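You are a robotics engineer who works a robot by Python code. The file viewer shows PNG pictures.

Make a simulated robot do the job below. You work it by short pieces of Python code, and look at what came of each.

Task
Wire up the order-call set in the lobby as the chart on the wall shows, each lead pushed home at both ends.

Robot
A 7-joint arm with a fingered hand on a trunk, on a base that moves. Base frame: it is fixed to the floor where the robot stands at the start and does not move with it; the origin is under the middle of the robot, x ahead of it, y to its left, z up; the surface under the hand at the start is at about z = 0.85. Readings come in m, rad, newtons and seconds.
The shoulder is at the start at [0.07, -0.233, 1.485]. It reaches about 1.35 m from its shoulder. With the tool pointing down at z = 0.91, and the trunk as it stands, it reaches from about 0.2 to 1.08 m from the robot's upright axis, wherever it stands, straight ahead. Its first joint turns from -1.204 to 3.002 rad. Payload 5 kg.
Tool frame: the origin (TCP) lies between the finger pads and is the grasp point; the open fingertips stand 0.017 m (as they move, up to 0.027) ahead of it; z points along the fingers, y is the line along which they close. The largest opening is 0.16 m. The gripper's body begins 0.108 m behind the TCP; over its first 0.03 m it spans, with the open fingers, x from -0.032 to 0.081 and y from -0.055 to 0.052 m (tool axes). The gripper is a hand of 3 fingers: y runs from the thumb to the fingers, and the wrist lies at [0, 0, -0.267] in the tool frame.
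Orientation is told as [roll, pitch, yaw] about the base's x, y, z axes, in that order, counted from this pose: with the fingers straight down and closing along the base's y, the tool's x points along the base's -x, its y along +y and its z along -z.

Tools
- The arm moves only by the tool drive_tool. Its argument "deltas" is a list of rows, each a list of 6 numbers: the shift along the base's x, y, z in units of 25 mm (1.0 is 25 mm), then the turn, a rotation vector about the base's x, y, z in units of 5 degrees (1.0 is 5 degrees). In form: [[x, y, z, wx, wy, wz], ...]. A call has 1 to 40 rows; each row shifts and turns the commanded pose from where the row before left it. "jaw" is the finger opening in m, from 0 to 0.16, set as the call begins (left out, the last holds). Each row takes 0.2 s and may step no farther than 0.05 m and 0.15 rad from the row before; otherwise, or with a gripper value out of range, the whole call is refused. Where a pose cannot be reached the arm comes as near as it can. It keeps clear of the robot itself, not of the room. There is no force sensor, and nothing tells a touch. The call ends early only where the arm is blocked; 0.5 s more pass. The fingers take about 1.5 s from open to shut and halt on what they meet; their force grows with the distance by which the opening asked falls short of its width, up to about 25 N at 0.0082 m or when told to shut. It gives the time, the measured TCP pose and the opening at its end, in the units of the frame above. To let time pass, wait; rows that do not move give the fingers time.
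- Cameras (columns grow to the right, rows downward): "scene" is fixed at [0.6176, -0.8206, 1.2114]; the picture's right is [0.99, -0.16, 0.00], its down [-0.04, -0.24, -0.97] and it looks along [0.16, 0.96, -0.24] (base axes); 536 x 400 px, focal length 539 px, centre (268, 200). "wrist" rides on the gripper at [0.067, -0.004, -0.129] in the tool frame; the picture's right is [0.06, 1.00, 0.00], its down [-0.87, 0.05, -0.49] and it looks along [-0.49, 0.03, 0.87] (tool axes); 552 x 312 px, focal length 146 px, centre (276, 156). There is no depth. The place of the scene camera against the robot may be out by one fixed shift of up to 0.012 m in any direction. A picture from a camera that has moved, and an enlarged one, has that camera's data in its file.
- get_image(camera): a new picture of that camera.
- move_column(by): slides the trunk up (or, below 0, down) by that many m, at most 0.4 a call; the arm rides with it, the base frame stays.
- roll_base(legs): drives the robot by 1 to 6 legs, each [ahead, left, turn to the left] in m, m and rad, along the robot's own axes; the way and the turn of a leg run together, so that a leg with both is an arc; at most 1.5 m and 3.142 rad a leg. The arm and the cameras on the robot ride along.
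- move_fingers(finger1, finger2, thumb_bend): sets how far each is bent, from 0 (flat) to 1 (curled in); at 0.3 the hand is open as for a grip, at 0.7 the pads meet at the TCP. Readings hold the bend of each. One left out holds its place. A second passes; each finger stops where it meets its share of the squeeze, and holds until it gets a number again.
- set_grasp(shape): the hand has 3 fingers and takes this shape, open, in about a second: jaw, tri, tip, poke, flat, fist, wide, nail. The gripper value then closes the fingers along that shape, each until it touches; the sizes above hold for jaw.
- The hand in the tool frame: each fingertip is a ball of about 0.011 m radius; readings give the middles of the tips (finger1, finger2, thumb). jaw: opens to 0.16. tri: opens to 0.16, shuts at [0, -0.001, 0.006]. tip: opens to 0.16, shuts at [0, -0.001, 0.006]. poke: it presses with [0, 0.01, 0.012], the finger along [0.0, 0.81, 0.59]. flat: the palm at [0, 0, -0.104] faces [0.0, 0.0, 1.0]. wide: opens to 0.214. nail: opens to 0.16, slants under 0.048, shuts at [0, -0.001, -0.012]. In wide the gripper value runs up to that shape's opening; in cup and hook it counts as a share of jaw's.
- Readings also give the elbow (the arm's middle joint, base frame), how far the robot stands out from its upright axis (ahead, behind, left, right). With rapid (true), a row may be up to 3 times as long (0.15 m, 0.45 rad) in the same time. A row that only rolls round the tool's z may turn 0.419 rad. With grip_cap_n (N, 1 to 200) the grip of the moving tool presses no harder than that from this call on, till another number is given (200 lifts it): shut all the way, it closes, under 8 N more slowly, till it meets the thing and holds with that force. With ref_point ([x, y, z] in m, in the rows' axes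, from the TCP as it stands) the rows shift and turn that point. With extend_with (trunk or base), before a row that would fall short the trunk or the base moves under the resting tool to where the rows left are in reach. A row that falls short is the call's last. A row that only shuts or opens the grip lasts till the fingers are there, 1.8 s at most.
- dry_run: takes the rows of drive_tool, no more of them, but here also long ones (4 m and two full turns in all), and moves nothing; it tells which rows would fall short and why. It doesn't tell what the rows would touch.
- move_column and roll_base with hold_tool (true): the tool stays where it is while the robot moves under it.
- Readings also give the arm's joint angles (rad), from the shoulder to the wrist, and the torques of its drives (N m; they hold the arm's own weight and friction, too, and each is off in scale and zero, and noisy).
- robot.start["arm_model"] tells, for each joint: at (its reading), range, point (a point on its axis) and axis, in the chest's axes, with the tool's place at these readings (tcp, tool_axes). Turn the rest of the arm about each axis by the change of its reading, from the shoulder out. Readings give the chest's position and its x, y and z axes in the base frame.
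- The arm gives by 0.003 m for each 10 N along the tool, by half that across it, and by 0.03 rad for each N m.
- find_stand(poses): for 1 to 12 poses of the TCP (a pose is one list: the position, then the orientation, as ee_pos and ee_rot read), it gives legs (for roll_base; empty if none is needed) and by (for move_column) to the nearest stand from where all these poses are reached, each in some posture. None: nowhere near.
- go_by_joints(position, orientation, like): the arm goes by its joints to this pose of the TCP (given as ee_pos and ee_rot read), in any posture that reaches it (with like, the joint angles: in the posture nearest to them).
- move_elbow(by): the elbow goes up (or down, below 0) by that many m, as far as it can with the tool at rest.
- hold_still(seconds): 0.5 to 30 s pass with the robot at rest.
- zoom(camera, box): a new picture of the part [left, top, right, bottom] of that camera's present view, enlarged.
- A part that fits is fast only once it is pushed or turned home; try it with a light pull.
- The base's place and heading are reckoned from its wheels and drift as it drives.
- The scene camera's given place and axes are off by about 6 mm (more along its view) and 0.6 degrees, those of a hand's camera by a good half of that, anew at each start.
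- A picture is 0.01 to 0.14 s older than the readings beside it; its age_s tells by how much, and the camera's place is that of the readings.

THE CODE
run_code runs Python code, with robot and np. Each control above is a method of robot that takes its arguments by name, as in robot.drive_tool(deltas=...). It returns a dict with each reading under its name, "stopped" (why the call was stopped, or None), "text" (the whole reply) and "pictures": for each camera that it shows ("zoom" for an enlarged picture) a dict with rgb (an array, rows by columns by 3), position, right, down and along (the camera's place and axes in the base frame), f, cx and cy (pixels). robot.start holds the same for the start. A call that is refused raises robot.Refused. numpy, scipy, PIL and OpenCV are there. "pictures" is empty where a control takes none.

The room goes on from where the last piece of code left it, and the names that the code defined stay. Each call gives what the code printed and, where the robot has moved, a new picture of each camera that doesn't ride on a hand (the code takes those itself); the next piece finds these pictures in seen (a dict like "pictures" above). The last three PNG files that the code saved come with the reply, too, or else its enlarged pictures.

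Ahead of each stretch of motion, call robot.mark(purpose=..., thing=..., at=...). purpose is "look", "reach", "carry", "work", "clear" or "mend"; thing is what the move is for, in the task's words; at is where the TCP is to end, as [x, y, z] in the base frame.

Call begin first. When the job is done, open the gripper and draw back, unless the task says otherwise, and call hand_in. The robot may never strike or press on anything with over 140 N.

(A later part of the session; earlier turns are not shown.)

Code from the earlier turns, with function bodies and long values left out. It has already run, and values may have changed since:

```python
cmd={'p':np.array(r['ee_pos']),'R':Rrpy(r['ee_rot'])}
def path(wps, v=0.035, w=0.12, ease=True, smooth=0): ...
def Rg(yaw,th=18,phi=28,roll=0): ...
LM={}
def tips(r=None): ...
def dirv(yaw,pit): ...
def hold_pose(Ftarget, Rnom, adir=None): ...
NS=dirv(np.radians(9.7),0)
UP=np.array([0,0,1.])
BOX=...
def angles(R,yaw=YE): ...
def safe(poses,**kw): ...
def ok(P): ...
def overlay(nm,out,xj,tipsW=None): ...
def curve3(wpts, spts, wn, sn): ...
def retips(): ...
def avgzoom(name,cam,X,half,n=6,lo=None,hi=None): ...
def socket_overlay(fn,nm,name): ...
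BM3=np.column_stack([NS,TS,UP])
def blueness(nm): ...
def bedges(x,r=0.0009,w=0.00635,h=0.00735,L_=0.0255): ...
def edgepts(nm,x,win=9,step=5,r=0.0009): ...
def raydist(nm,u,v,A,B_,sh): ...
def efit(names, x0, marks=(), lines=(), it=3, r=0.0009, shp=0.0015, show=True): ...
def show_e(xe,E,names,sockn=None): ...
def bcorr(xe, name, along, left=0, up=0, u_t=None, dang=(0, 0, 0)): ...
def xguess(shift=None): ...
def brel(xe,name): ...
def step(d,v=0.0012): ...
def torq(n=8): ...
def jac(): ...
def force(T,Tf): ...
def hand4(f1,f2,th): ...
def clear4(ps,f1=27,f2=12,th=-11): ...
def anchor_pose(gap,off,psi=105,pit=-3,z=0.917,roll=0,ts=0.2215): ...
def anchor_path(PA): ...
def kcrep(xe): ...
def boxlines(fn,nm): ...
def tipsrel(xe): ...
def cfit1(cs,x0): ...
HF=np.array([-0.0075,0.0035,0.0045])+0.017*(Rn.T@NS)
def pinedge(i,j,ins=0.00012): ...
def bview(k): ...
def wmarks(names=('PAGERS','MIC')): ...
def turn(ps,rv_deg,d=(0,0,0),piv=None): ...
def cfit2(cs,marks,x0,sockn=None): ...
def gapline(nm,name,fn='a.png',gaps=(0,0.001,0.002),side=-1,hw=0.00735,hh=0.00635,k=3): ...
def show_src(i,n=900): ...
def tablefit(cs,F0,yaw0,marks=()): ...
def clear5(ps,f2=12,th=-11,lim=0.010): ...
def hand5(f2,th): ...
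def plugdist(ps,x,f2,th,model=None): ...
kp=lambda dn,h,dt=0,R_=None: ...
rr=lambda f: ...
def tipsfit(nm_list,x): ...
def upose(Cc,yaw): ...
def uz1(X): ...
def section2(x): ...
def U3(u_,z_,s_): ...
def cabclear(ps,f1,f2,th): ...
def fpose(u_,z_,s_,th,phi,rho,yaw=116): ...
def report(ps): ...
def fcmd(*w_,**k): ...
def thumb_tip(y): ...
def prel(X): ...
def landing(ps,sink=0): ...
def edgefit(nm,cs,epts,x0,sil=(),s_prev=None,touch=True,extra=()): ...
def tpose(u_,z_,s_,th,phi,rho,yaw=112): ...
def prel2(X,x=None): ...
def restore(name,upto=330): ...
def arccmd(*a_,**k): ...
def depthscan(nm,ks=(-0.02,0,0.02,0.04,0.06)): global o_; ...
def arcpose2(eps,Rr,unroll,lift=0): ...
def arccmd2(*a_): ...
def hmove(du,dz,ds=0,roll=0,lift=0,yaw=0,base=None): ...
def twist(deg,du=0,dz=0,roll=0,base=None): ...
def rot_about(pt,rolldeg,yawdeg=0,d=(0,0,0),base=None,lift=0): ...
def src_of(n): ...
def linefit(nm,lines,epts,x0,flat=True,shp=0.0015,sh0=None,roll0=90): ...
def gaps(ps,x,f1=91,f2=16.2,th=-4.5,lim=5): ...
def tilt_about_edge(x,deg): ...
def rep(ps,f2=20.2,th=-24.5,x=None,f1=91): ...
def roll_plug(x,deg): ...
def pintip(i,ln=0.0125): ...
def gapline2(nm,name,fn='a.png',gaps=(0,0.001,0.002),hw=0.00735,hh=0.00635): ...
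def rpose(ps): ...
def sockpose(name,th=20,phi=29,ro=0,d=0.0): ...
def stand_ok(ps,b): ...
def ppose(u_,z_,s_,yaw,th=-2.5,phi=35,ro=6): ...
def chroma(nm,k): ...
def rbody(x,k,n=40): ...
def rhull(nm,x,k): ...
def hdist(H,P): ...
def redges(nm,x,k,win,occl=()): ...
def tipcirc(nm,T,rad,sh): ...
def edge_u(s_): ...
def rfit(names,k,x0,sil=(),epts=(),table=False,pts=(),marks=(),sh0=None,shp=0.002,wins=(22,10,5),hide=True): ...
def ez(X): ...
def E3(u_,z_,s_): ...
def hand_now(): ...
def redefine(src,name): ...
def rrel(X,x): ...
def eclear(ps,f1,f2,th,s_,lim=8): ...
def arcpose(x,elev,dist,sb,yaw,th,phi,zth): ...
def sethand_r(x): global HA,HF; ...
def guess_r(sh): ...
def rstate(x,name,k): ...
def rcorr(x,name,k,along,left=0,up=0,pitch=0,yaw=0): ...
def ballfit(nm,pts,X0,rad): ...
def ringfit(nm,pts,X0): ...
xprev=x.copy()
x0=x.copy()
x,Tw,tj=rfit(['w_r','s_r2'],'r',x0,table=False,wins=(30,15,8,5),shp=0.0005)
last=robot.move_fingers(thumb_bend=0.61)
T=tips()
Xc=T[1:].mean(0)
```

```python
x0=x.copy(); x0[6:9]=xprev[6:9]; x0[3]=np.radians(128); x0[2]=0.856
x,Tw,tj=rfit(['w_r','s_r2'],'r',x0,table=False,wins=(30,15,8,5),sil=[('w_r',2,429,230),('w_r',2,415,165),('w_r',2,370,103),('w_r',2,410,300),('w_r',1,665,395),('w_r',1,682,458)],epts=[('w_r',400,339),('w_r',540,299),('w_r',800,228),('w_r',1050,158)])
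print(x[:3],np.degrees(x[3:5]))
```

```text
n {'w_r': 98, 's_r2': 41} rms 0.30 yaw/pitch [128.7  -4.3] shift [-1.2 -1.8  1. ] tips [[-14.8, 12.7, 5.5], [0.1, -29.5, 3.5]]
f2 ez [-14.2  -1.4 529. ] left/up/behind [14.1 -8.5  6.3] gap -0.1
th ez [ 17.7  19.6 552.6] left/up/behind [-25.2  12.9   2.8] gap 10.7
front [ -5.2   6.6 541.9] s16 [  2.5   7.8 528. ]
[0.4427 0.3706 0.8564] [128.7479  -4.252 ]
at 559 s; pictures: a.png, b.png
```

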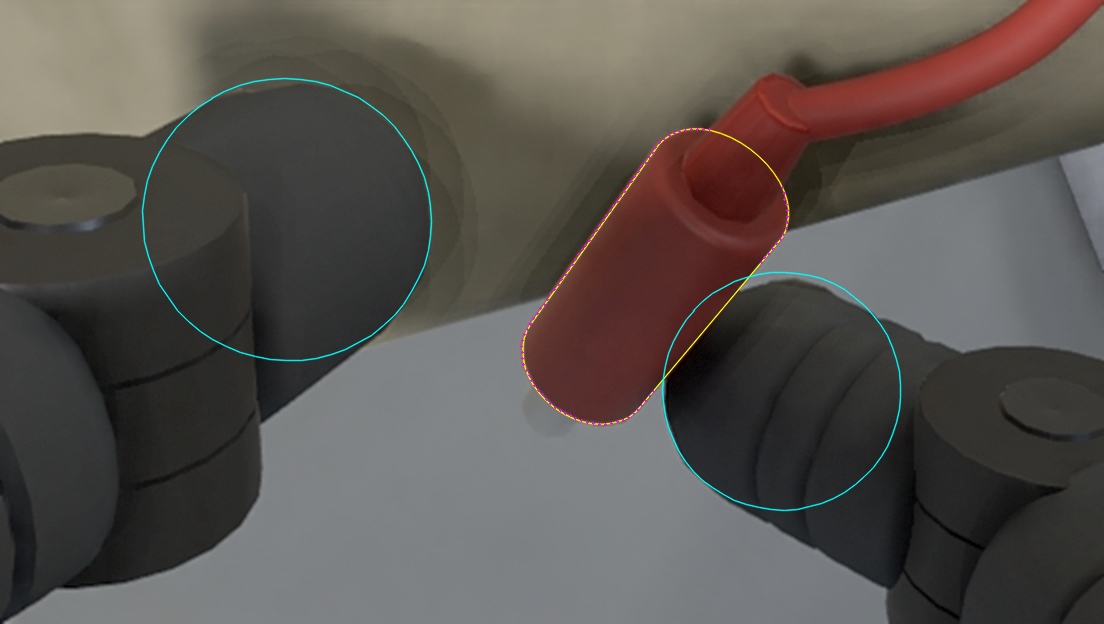

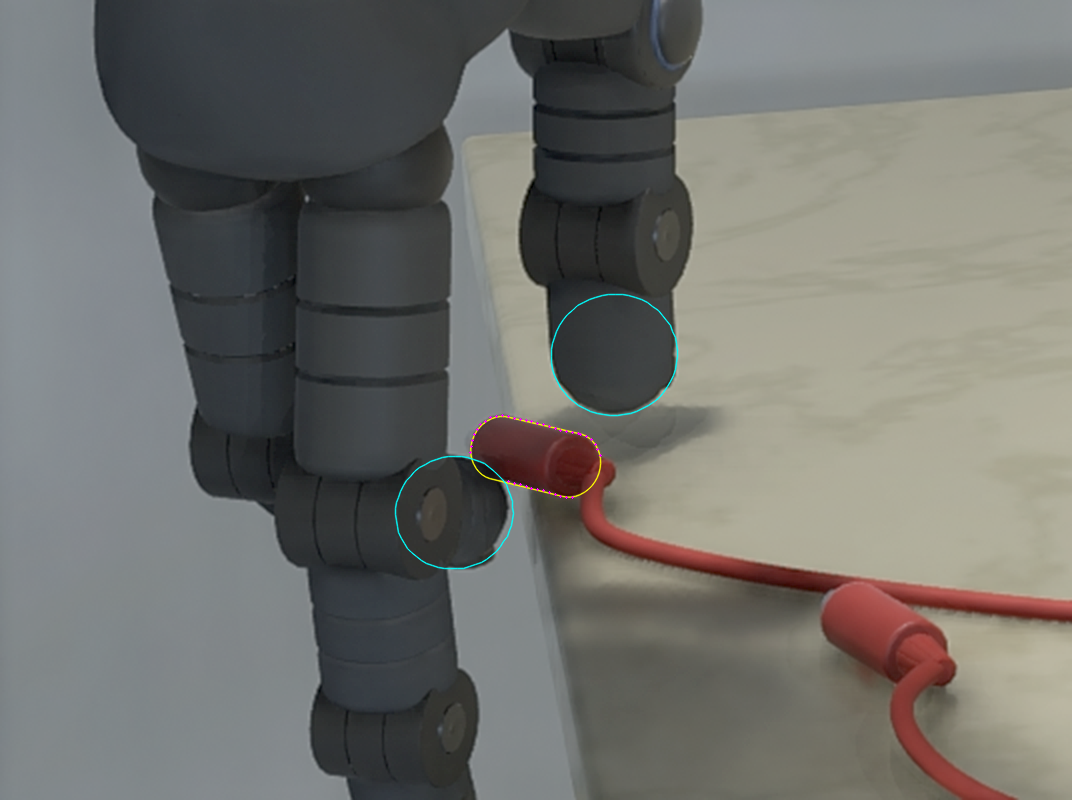

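```python
P=hmove(0.8,2.0,-15.5)
sh=x[6:9].copy(); ph,Rh=hand_now(); off=ph+sh-cmd['p']; print('off',off*1000)
dRm=Rh@cmd['R'].T
print(eclear((P[0]+off,dRm@P[1]),90,10.6,-13.2,515), eclear((cmd['p']+off,Rh),90,12.7,-29.5,529))
for t in ([-14.7,10.6,7.2],[0.3,-13.2,2.8]):
    X=P[0]+off+dRm@P[1]@np.array(t)/1000; print(ez(X),rrel(X,x))
```

```text
off [-0.3008 -2.4608  1.0675]
{'th1': 1.1, 'thN': 3.0, 'f2a': 2.2, 'f2N': 3.2} {'th1': 6.7, 'f2a': 3.8, 'f2N': 5.0}
[-12.2   0.1 515.7] [18.6 -7.9 19. ]
[ 10.9  14.6 524.4] [-5.6  6.3 23.8]
at 559 s; pictures: none, as the robot has not moved
```

```python
P=hmove(0.8,2.2,-16,yaw=2.5)
robot.mark(purpose='reach',thing='red lead plug',at=[float(v) for v in P[0]])
safe(path([P],v=0.003))
last=robot.move_fingers(thumb_bend=0.645)
print(last['bend'],last['fingertips'])
retips()
T=tips(); Xc=T[1:].mean(0)
avgzoom('w_r','wrist',Xc,46,4); avgzoom('s_r2','scene',Xc,45,4)
xa=x.copy()
x,Tw,tj=rfit(['w_r','s_r2'],'r',xa,table=False,wins=(30,15,8,5),shp=0.001)
```

```text
err mm [ 0.5 -0.1  1.3] deg [ 0.48 -0.24  0.12]
[0.3, 0.69, 0.63] [[0.0152, 0.0905, 0.0054], [-0.0147, 0.0137, 0.0073], [0.0001, -0.0238, 0.0042]]
tips [[15.9, 90.2, 5.4], [-14.6, 12.4, 6.1], [0.1, -24.6, 2.7]]
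n {'w_r': 90, 's_r2': 38} rms 0.30 yaw/pitch [128.9  -3.7] shift [-0.1 -1.6  0.9] tips [[-14.6, 12.4, 6.1], [0.1, -24.6, 2.7]]
f2 ez [-12.4   0.9 512.4] left/up/behind [20.1 -7.4 21. ] gap 4.9
th ez [ 15.9  20.8 532.6] left/up/behind [-14.4  12.7  18.5] gap 1.6
front [ -5.2   6.9 540.9] s16 [  2.5   8.  527. ]
at 561 s; pictures: scene, s_r2.png, a.png, b.png
```

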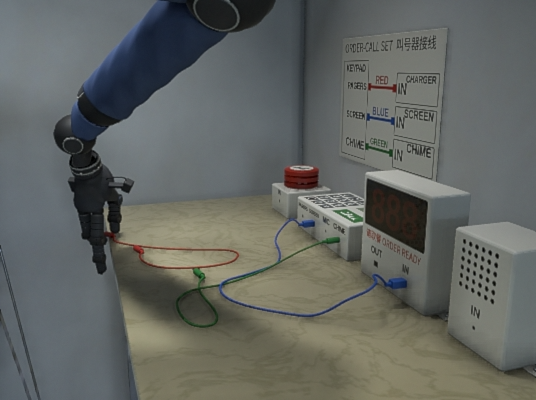

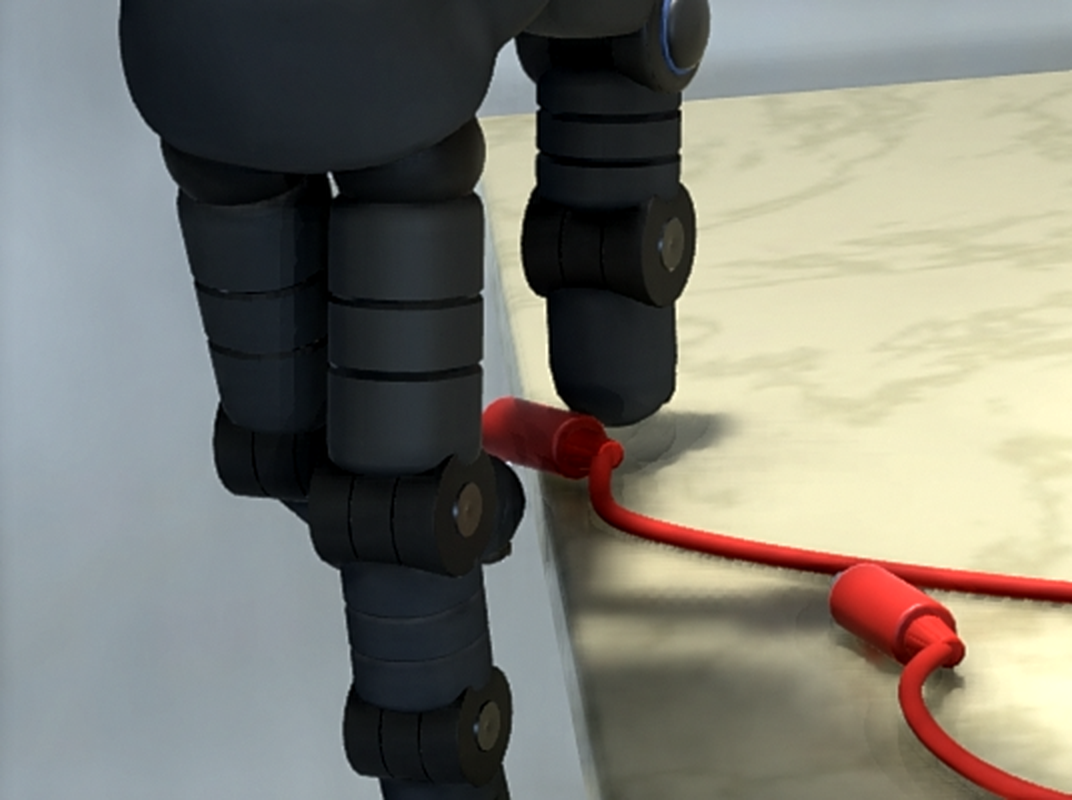

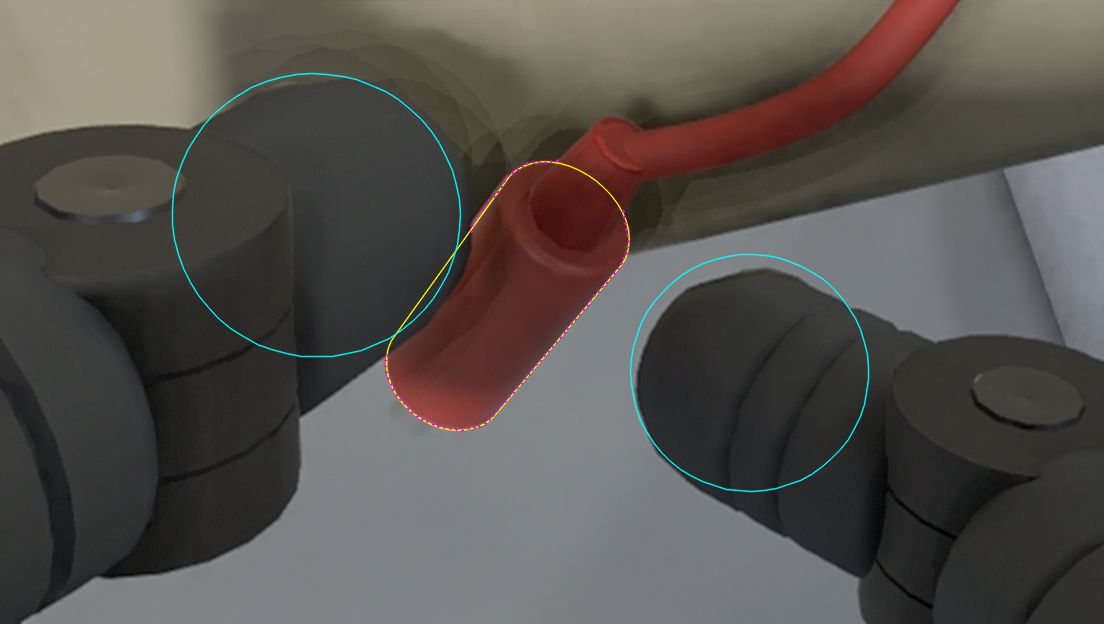

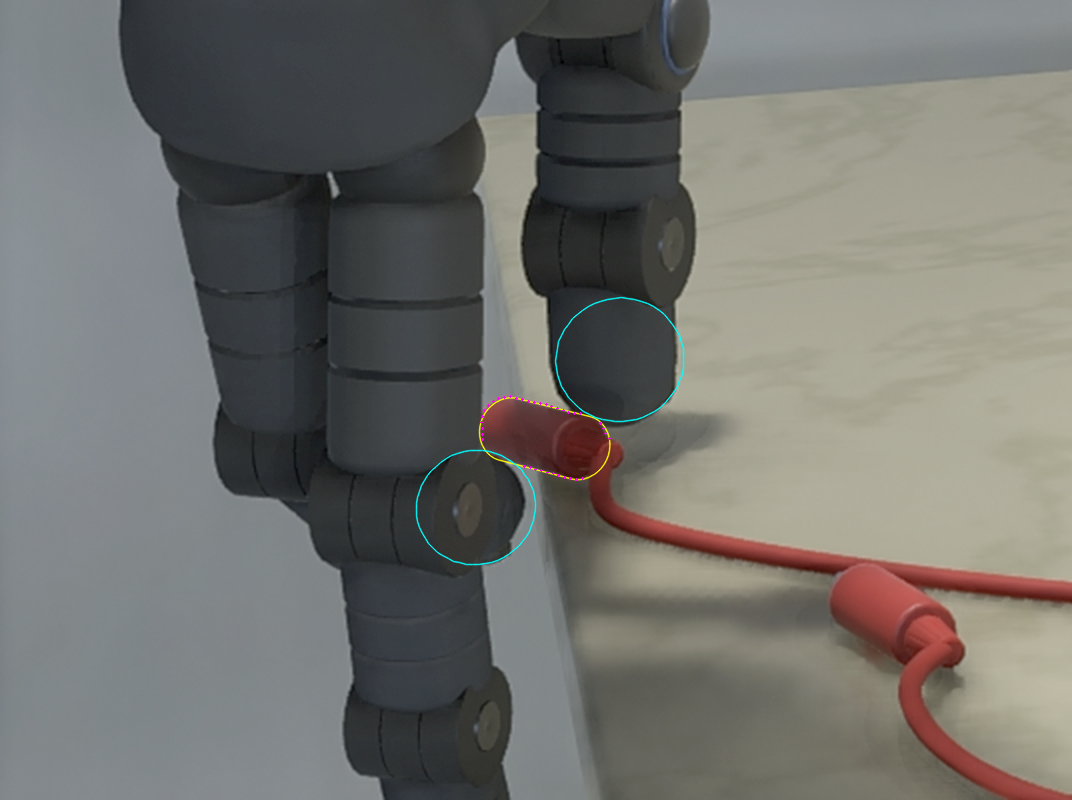

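```python
last=robot.move_fingers(thumb_bend=0.685)
print(last['bend'],last['fingertips'])
retips()
T=tips(); Xc=T[1:].mean(0)
avgzoom('w_r','wrist',Xc,46,4); avgzoom('s_r2','scene',Xc,45,4)
xa=x.copy(); x0=xa.copy(); x0[:3]+=np.cross(UP,dirv(x[3],0))*0.003
x,Tw,tj=rfit(['w_r','s_r2'],'r',x0,table=False,wins=(40,25,15,8,5),shp=0.001)
```

```text
[0.3, 0.69, 0.69] [[0.0152, 0.0905, 0.0054], [-0.0154, 0.0133, 0.006], [-0.0001, -0.0152, 0.0063]]
tips [[15.9, 90.2, 5.4], [-14.6, 12.5, 5.0], [0.1, -15.6, 4.8]]
n {'w_r': 61, 's_r2': 20} rms 0.61 yaw/pitch [130.9  -5.1] shift [ 2.6 -1.5  0.6] tips [[-14.6, 12.5, 5.0], [0.1, -15.6, 4.8]]
f2 ez [-10.2   2.1 511.6] left/up/behind [12.7 -4.3 20. ] gap -3.1
th ez [ 15.   15.1 526.3] left/up/behind [-16.3   8.5  21.6] gap 0.8
front [ -9.6   4.7 535.6] s16 [ -1.5   6.1 522. ]
at 563 s; pictures: scene, s_r2.png, a.png, b.png
```

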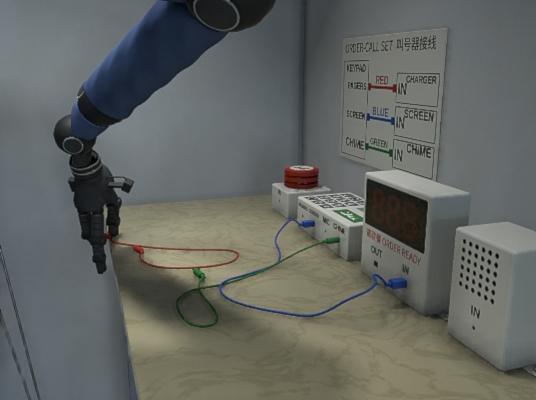

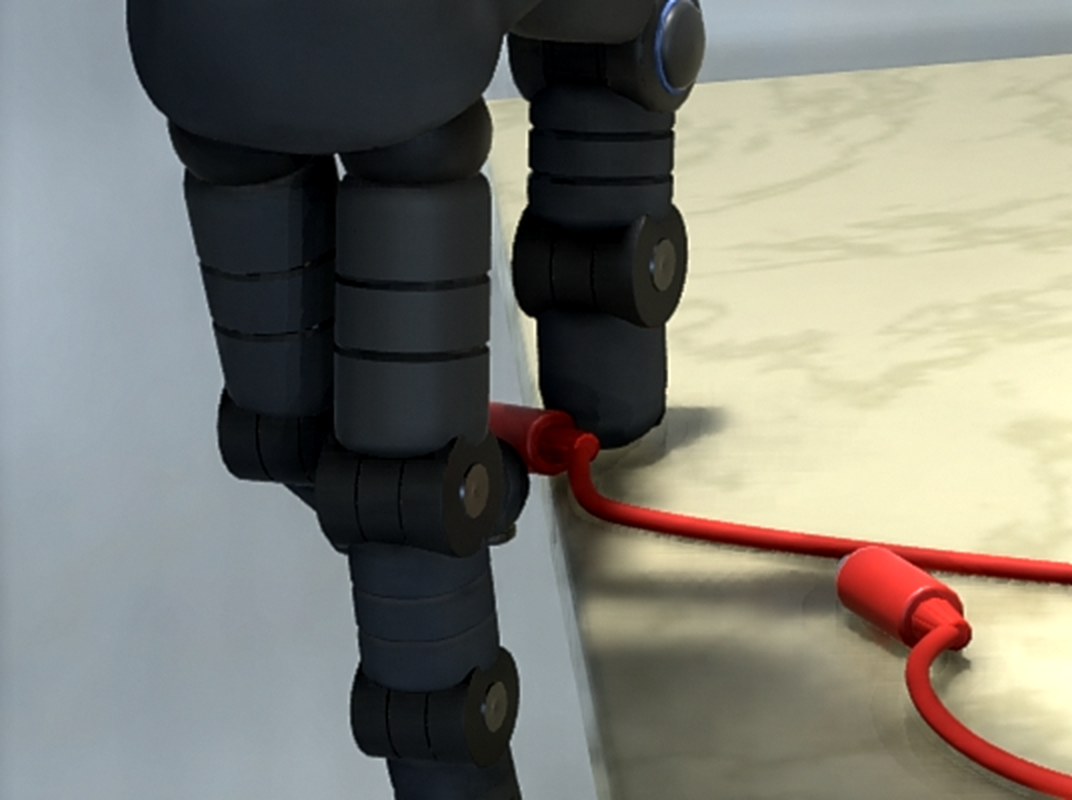

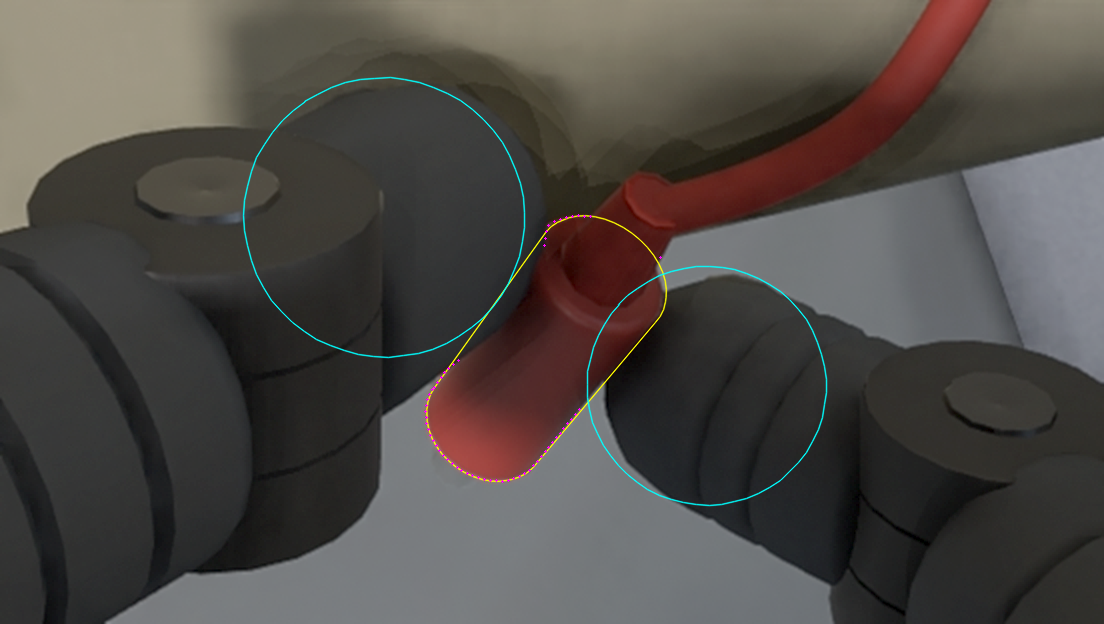

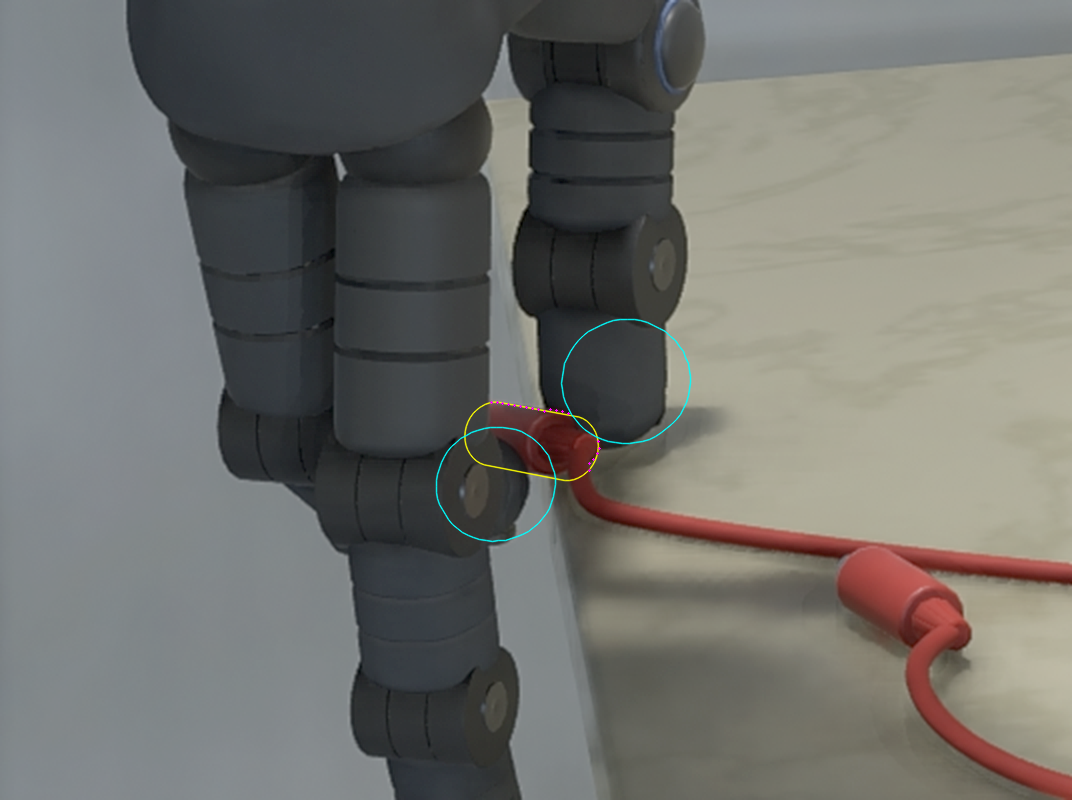

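```python
x0=x.copy(); x0[6:9]=[-0.001,-0.0016,0.0007]; x0[:3]+=x0[6:9]-x[6:9]
x,Tw,tj=rfit(['w_r','s_r2'],'r',x0,table=False,wins=(15,8,5),shp=0.0005,sil=[('w_r',2,545,215),('w_r',2,530,155),('w_r',2,480,102),('w_r',2,520,305),('w_r',1,606,400),('w_r',1,622,450)],epts=[('w_r',690,231),('w_r',950,172),('w_r',1100,138)])
```

```text
n {'w_r': 61, 's_r2': 15} rms 0.34 yaw/pitch [131.5  -6.6] shift [-0.6 -1.5  0.8] tips [[-14.6, 14.0, 4.9], [0.1, -13.7, 4.6]]
f2 ez [-14.    1.7 511.1] left/up/behind [14.1 -5.6 20. ] gap -1.4
th ez [ 10.9  14.6 525.4] left/up/behind [-14.5   7.1  22.4] gap -1.5
front [-12.7   5.  535.9] s16 [ -4.4   6.8 522.5]
at 563 s; pictures: a.png, b.png
```

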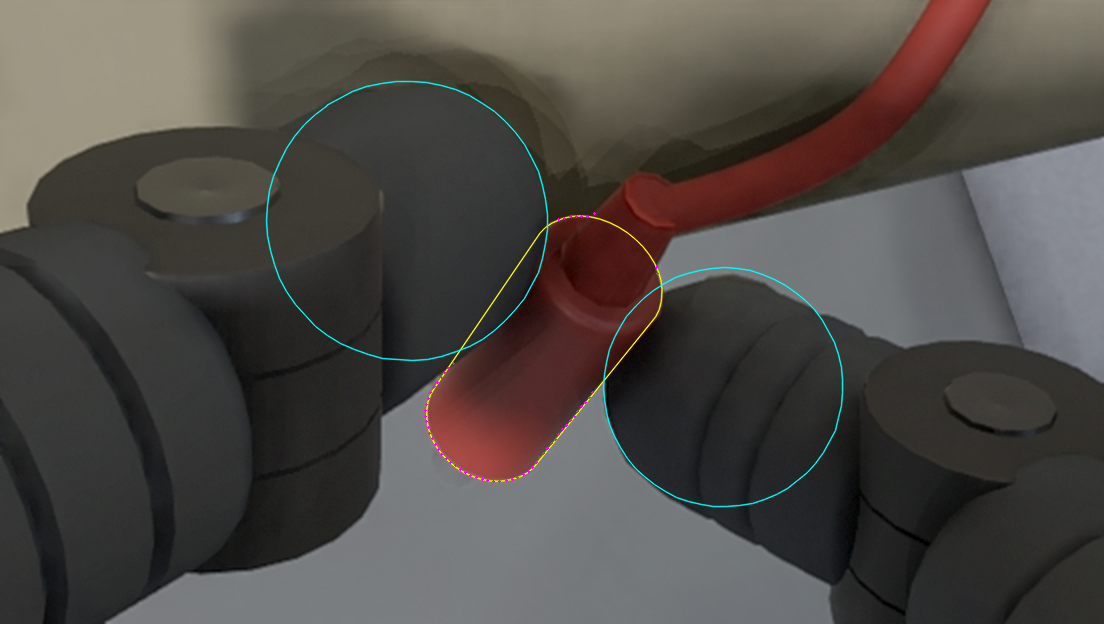

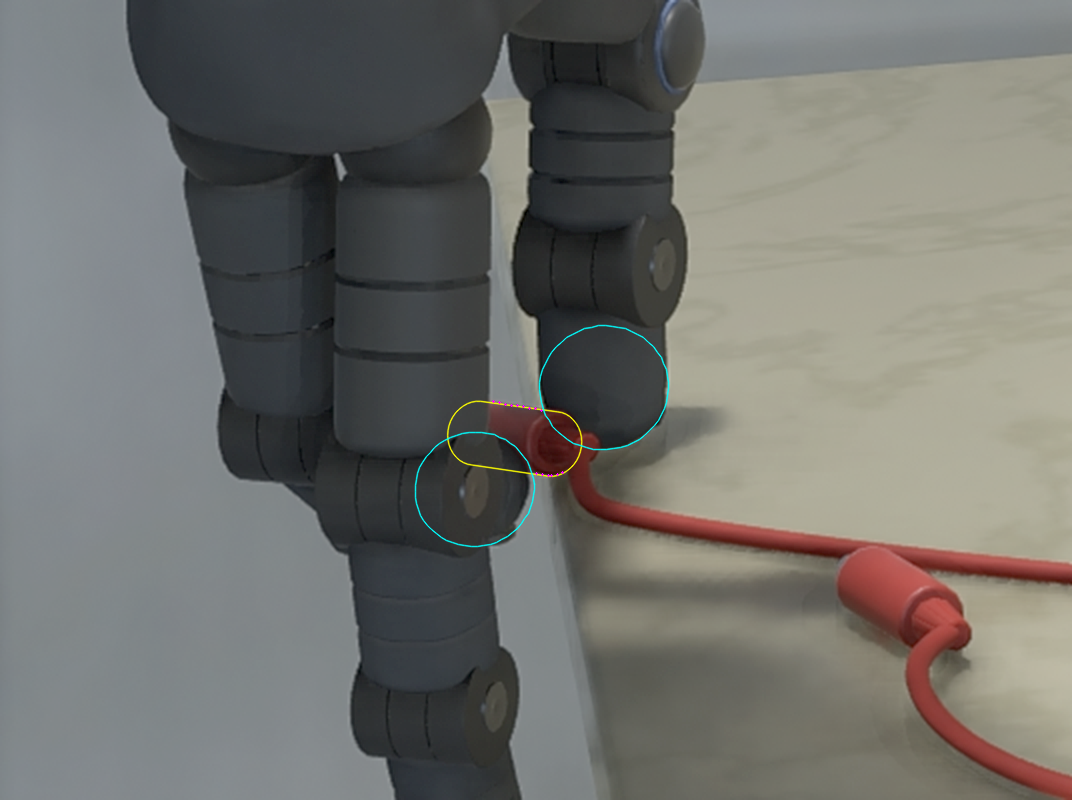

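```python
last=robot.move_fingers(finger2=0.70,thumb_bend=0.72)
print(last['bend'],last['fingertips'])
retips()
T=tips(); Xc=T[1:].mean(0)
avgzoom('w_r','wrist',Xc,46,4); avgzoom('s_r2','scene',Xc,45,4)
x,Tw,tj=rfit(['w_r','s_r2'],'r',x,table=False,wins=(25,15,8,5),shp=0.0003)
```

```text
[0.3, 0.67, 0.7] [[0.0152, 0.0905, 0.0054], [-0.015, 0.0151, 0.01], [0.0008, -0.0081, 0.0014]]
tips [[15.9, 90.2, 5.4], [-14.6, 14.4, 9.0], [0.3, -8.6, 0.8]]
n {'w_r': 38, 's_r2': 11} rms 0.32 yaw/pitch [113.1  -6.4] shift [-0.2 -1.5  0.8] tips [[-14.6, 14.4, 9.0], [0.3, -8.6, 0.8]]
f2 ez [-14.   -2.2 511.5] left/up/behind [10.  -9.1 19.8] gap -3.0
th ez [  7.6  15.3 518.7] left/up/behind [-12.5   8.5  19.8] gap -2.5
front [ -8.9   4.7 534. ] s16 [ -5.3   6.4 518.5]
at 564 s; pictures: scene, s_r2.png, a.png, b.png
```

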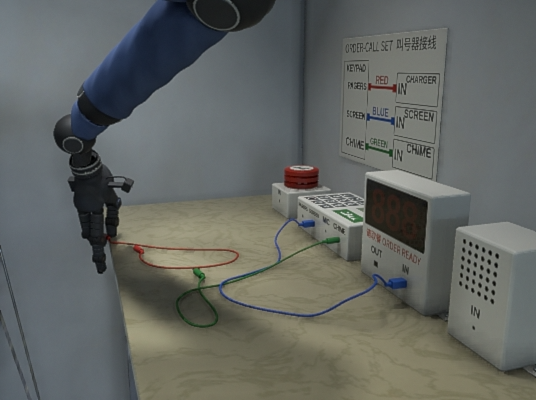

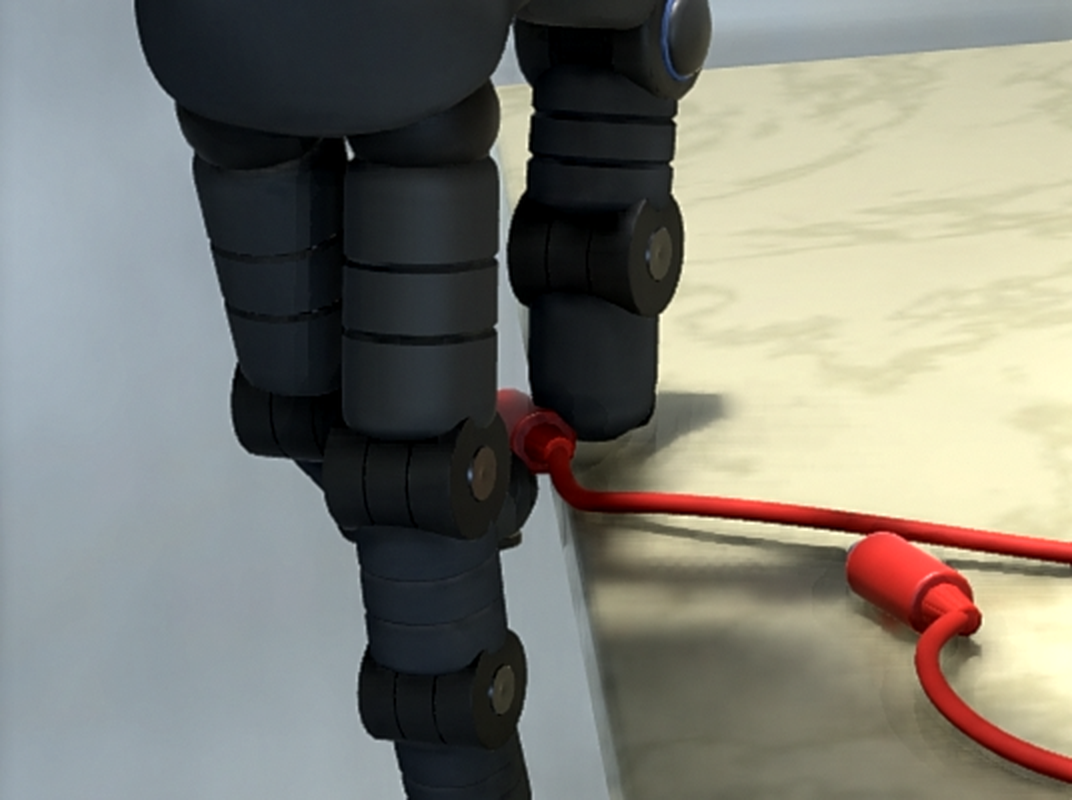

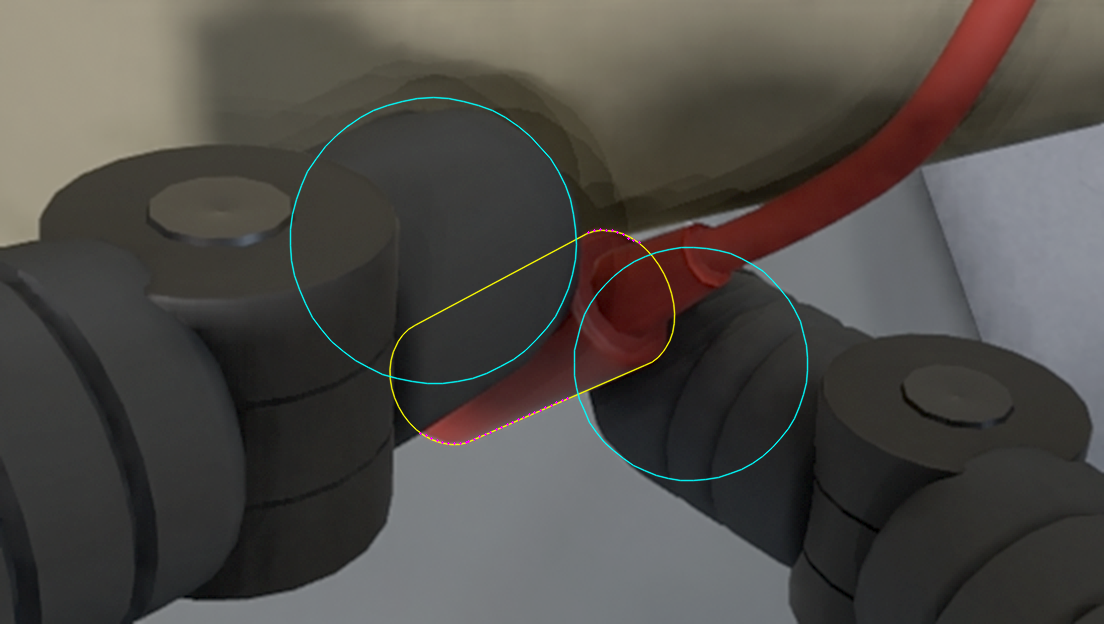

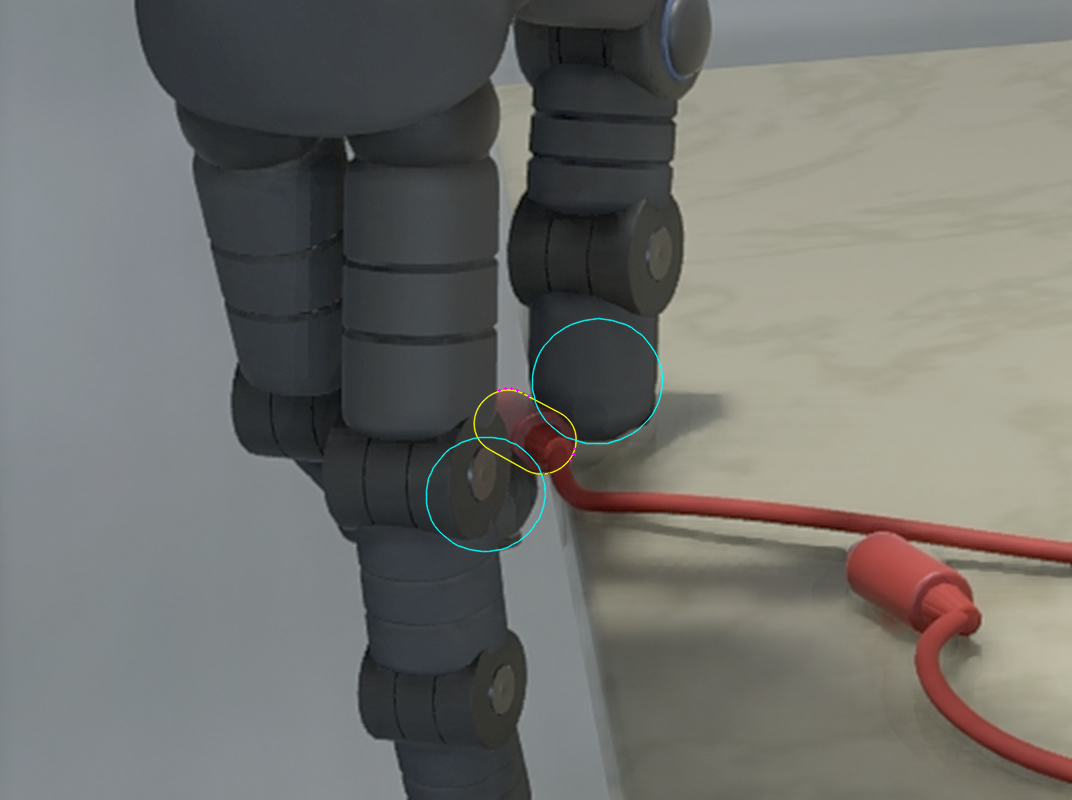

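```python
sethand_r(x); shift_r=x[6:9].copy()
P=(cmd['p']+np.array([0.004,0.001,0.035]),cmd['R'].copy())
robot.mark(purpose='carry',thing='red lead plug to keypad PAGERS',at=[0.865,0.338,0.888])
safe(path([(cmd['p']+np.array([0,0,0.012]),cmd['R'].copy()),P],v=0.008))
print(last['bend'],last['fingertips'])
retips()
T=tips(); Xc=T[1:].mean(0)
avgzoom('w_r','wrist',Xc,46,4); avgzoom('s_r2','scene',Xc,45,4)
x,Tw,tj=rfit(['w_r','s_r2'],'r',guess_r(shift_r),table=False,wins=(35,25,15,8,5),shp=0.0005)
```

```text
HF [-21.1  -8.3  13.5] HA [-0.657 -0.594  0.464]
err mm [0.7 0.5 1.8] deg [ 0.51 -0.14  0.12]
[0.3, 0.66, 0.71] [[0.0152, 0.0905, 0.0054], [-0.0148, 0.0159, 0.0095], [0.0008, -0.0081, 0.0014]]
tips [[15.9, 90.2, 5.4], [-14.7, 15.6, 9.1], [0.3, -8.6, 0.8]]
n {'w_r': 39, 's_r2': 14} rms 0.32 yaw/pitch [112.4  -1.8] shift [-0.3 -1.4  1. ] tips [[-14.7, 15.6, 9.1], [0.3, -8.6, 0.8]]
f2 ez [ -8.8  31.7 512.1] left/up/behind [ 9.9 -7.4 22. ] gap -4.1
th ez [ 13.2  49.9 520.2] left/up/behind [-13.3  10.8  19.6] gap -0.5
front [ -3.8  38.5 536. ] s16 [ -0.5  39.  520.4]
at 565 s; pictures: scene, s_r2.png, a.png, b.png
```

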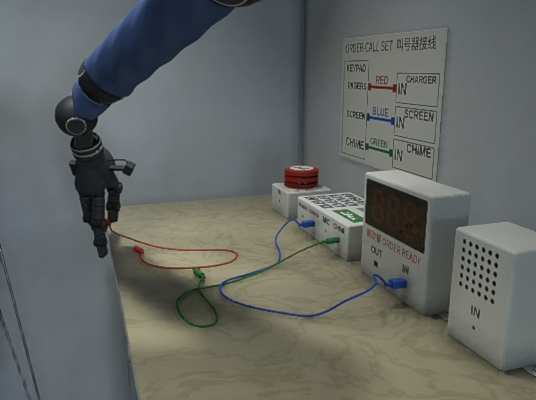

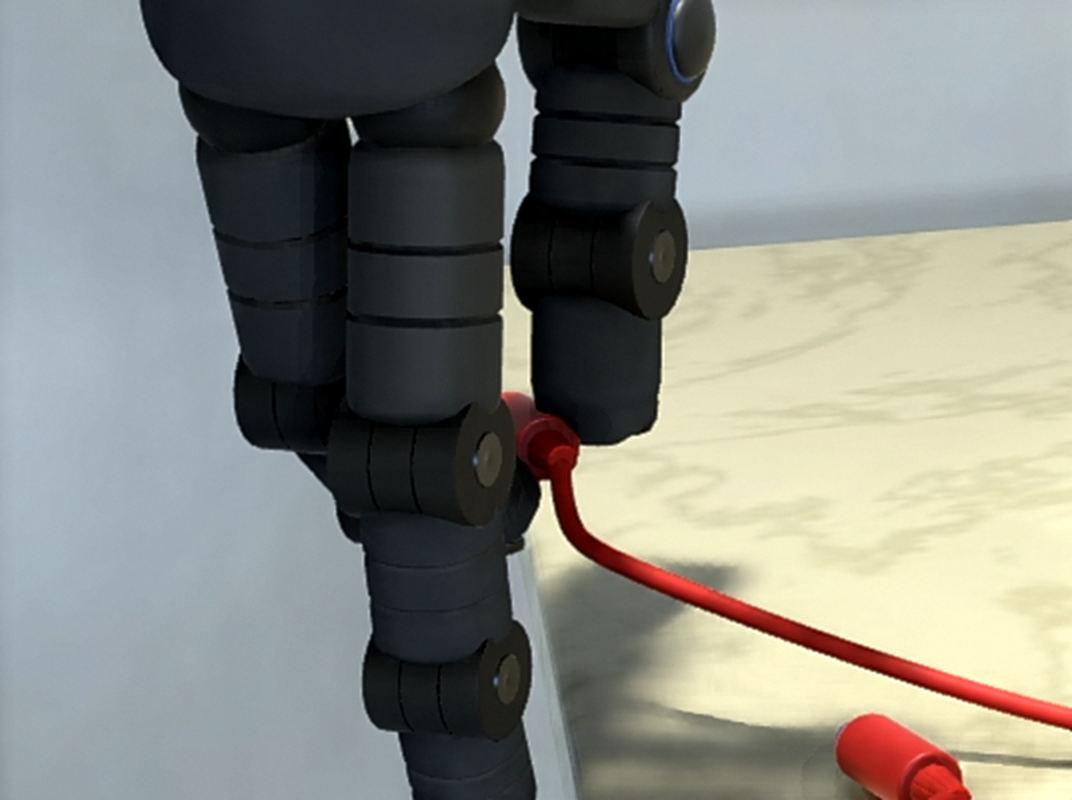

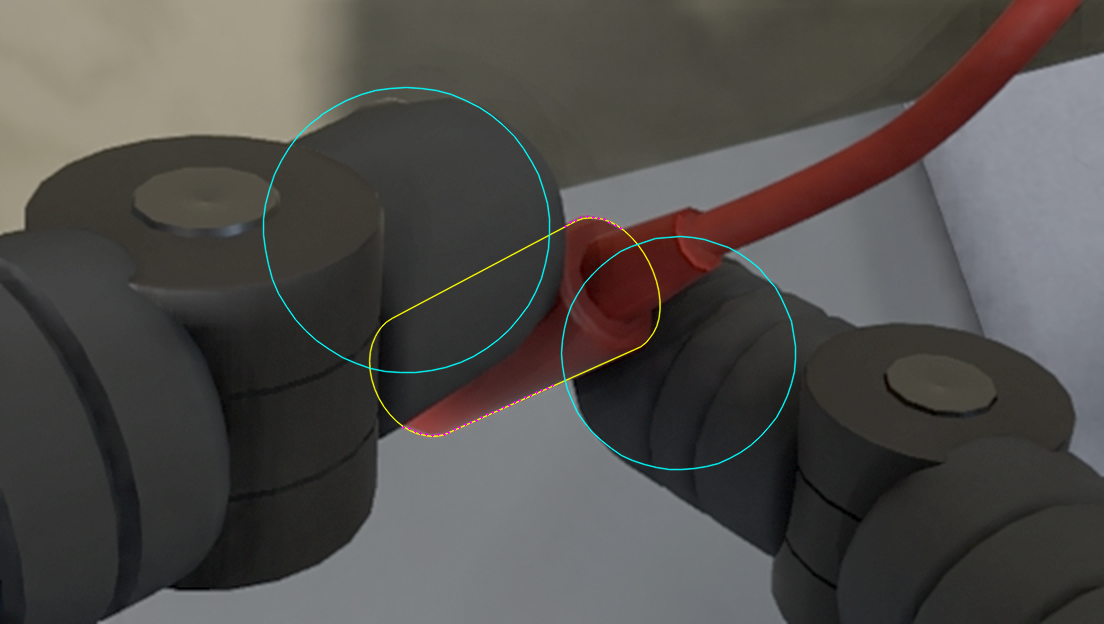

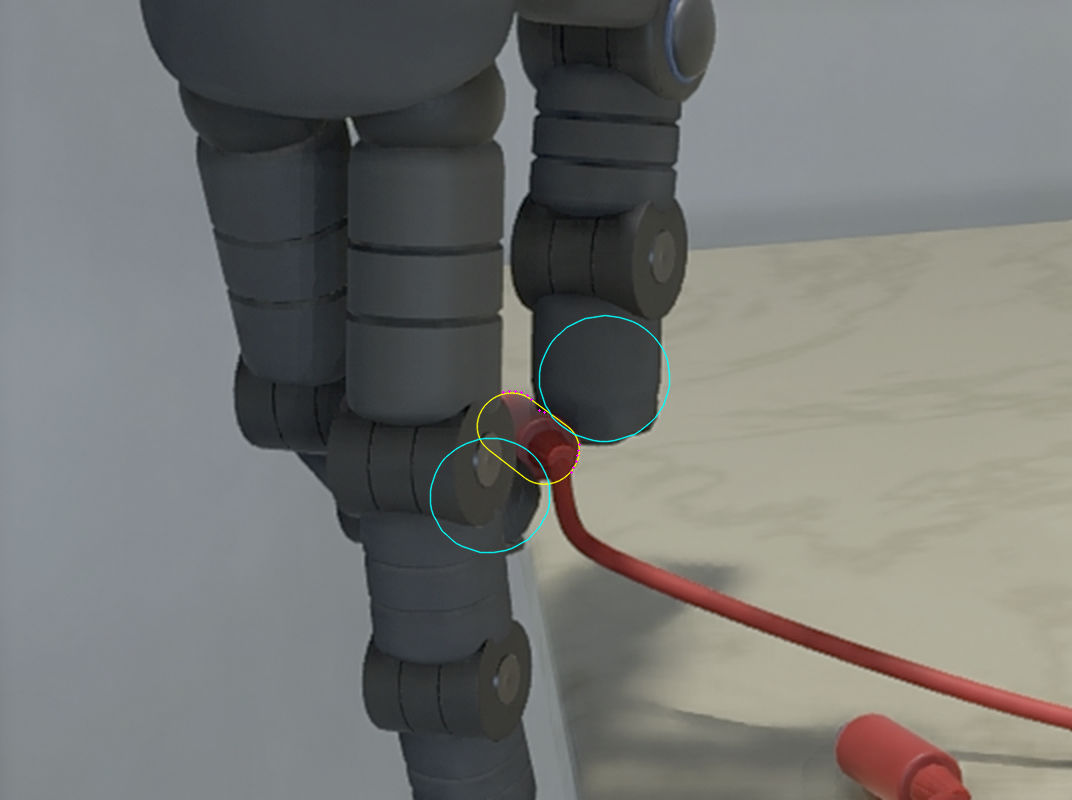

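```python
x,Tw,tj=rfit(['w_r','s_r2'],'r',x,table=False,wins=(10,5),shp=0.001,sil=[('w_r',2,565,230),('w_r',2,550,170),('w_r',2,500,115),('w_r',2,535,330),('w_r',1,573,385),('w_r',1,590,432),('s_r2',2,531,380),('s_r2',2,660,380),('s_r2',1,539,495)])
sethand_r(x); shift_r=x[6:9].copy()
print({k:(np.round(v[0],3).tolist(),np.round(v[1],3).tolist()) for k,v in BOX.items()})
S=LM['PAGERS']
for Rn in [Rg(9.7,22,31,10),Rg(9.7,28,31,10),Rg(9.7,22,31,0),Rg(9.7,22,31,20)]:
    P=hold_pose(S,Rn)
    print(angles(P[1],9.7).round(1),clear4(P,90,15.6,-8.6),[ (np.round((P[0]+P[1]@np.array(t)-S)@BM3*1000,1)).tolist() for t in last['fingertips']])
```

```text
n {'w_r': 39, 's_r2': 11} rms 0.46 yaw/pitch [112.5  -2.9] shift [-0.6 -1.6  0.6] tips [[-15.5, 16.4, 8.3], [-0.2, -7.0, 0.5]]
f2 ez [-10.5  31.6 511.5] left/up/behind [11.5 -8.3 21.2] gap -2.3
th ez [ 11.6  49.  519. ] left/up/behind [-11.7   9.2  19.7] gap -2.8
front [ -3.9  38.9 535.1] s16 [ -0.5  39.7 519.5]
HF [-21.3  -7.9  13.2] HA [-0.654 -0.631  0.416]
{'screen': ([0.935, -0.288, 0.85], [1.025, -0.094, 1.038]), 'chime': ([0.935, -0.456, 0.85], [1.025, -0.346, 1.01]), 'keypad': ([0.935, -0.036, 0.85], [1.055, 0.222, 0.924]), 'charger': ([0.935, 0.284, 0.85], [1.055, 0.402, 0.924]), 'pagers': ([0.945, 0.295, 0.92], [1.045, 0.392, 0.98]), 'wall': ([1.055, -1.0, 0.0], [2, 1, 3])}
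[24.6 44.  15.2] {'keypad:th1': 6.1, 'keypad:thN': 3.0, 'keypad:thK2': 6.5, 'keypad:thK1': 2.4, 'keypad:th2': 1.1, 'keypad:th3': 2.1, 'top': (2.8, 'f1N')} [[-89.6, 51.7, -19.6], [-20.9, 13.2, -1.6], [-18.9, -16.2, 0.8]]
[24.6 44.  15.8] {'keypad:th1': 6.1, 'keypad:thN': 3.0, 'keypad:thK2': 6.0, 'keypad:thK1': 2.4, 'keypad:th2': 1.0, 'keypad:th3': 1.6, 'top': (3.5, 'f1N')} [[-89.6, 51.9, -19.0], [-20.9, 13.2, -1.4], [-18.9, -16.3, 0.6]]
[24.6 44.   5.2] {'keypad:th1': 6.1, 'keypad:thN': 3.0, 'keypad:thK1': 2.4, 'keypad:th2': 2.7, 'top': (-6.9, 'f1N')} [[-89.6, 47.6, -28.2], [-20.9, 12.7, -3.8], [-18.9, -15.9, 3.6]]
[24.6 44.  25.2] {'keypad:th1': 6.1, 'keypad:thN': 3.0, 'keypad:thK2': 0.0, 'keypad:thK1': 2.4, 'keypad:th2': -0.9, 'keypad:th3': -3.0, 'top': (13.6, 'f1N')} [[-89.6, 54.3, -10.3], [-20.9, 13.3, 0.8], [-18.9, -16.1, -2.0]]
at 565 s; pictures: a.png, b.png
```

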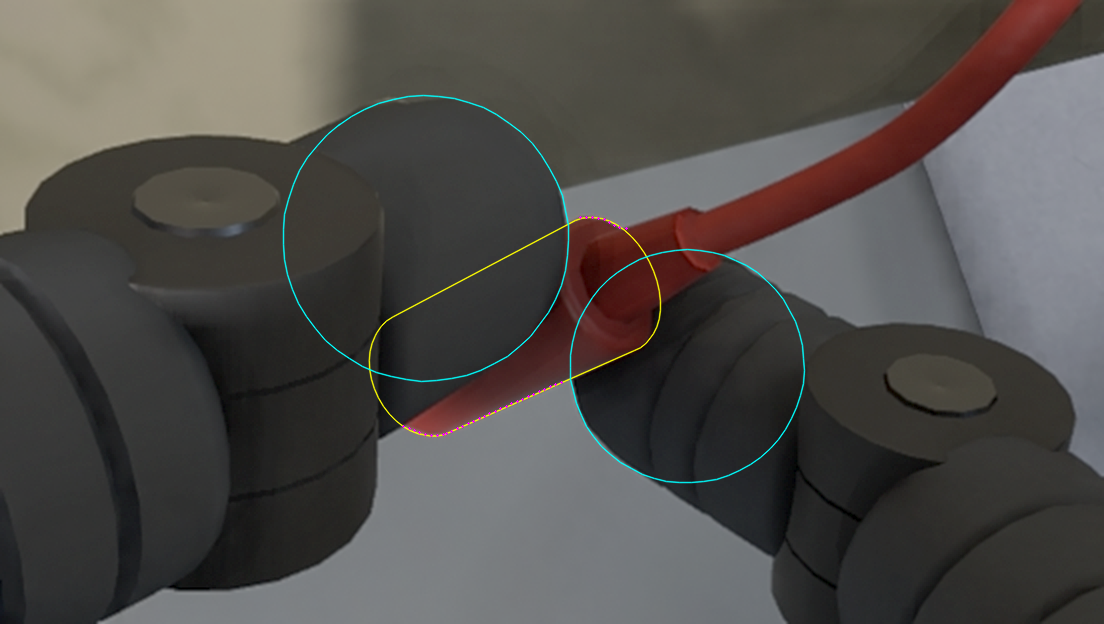

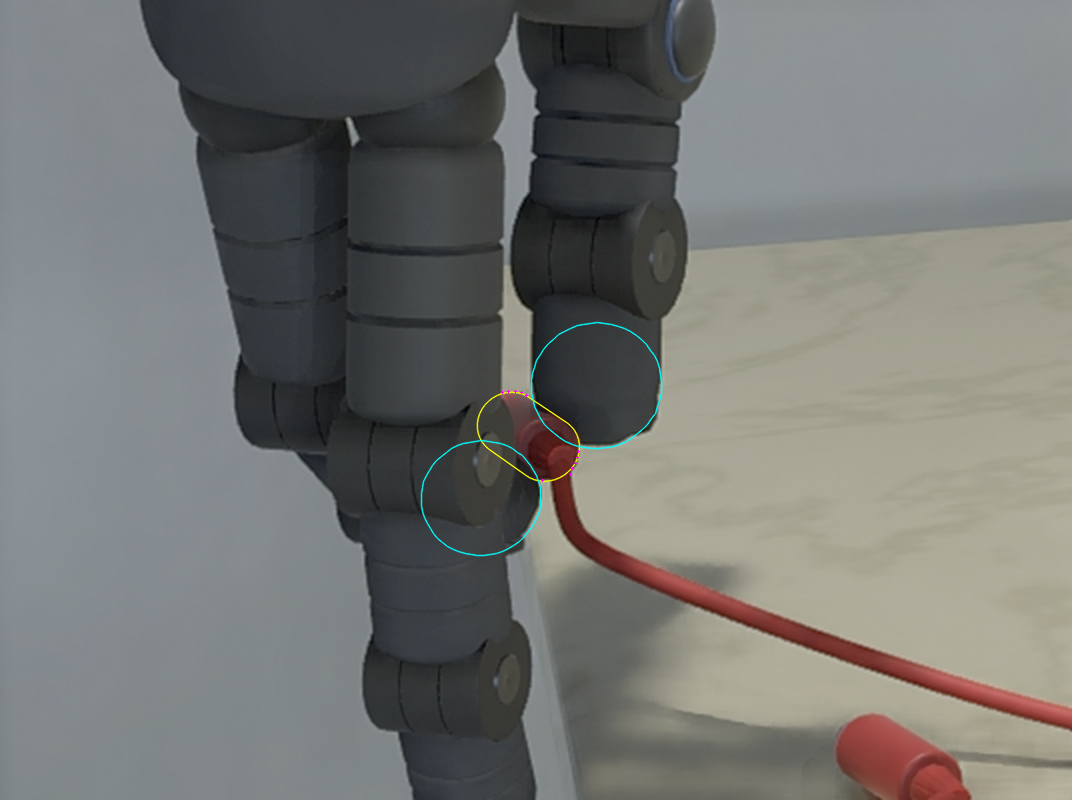

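```python
print(angles(cmd['R'],112.5))
Pp=hold_pose(S-NS*0.0235+UP*0.001,Rg(9.7,22,31,13))
print(angles(Pp[1],9.7),clear4(Pp,90,15.6,-8.6))
Rpre=Rg(9.7,24,40,17)
Ppre=(S-NS*0.0245+UP*0.001-Rpre@HF-np.array([-0.0015,-0.002,0.0005]),Rpre)
print(clear4(Ppre,90,15.6,-8.6))
wps=[(np.array([0.475,0.36,0.935]),Rg(108,22,42,-14)),(np.array([0.54,0.38,0.955]),Rg(88,22,41,-5)),(np.array([0.70,0.37,0.955]),Rg(36,23,40,10)),(Ppre[0]-NS*0.03+UP*0.022,Rpre),Ppre]
Pc=path(wps,v=0.022,w=0.10,smooth=1.5); print(len(Pc),ok(Pc[:40]),cmd['p'])
```

```text
[ 21.4362  44.9483 -17.7184]
[24.5888 43.9838 18.1545] {'top': (7.0, 'f1N')}
{'top': (9.7, 'f1N')}
26 OK [0.4607 0.3478 0.8949]
at 565 s; pictures: scene
```

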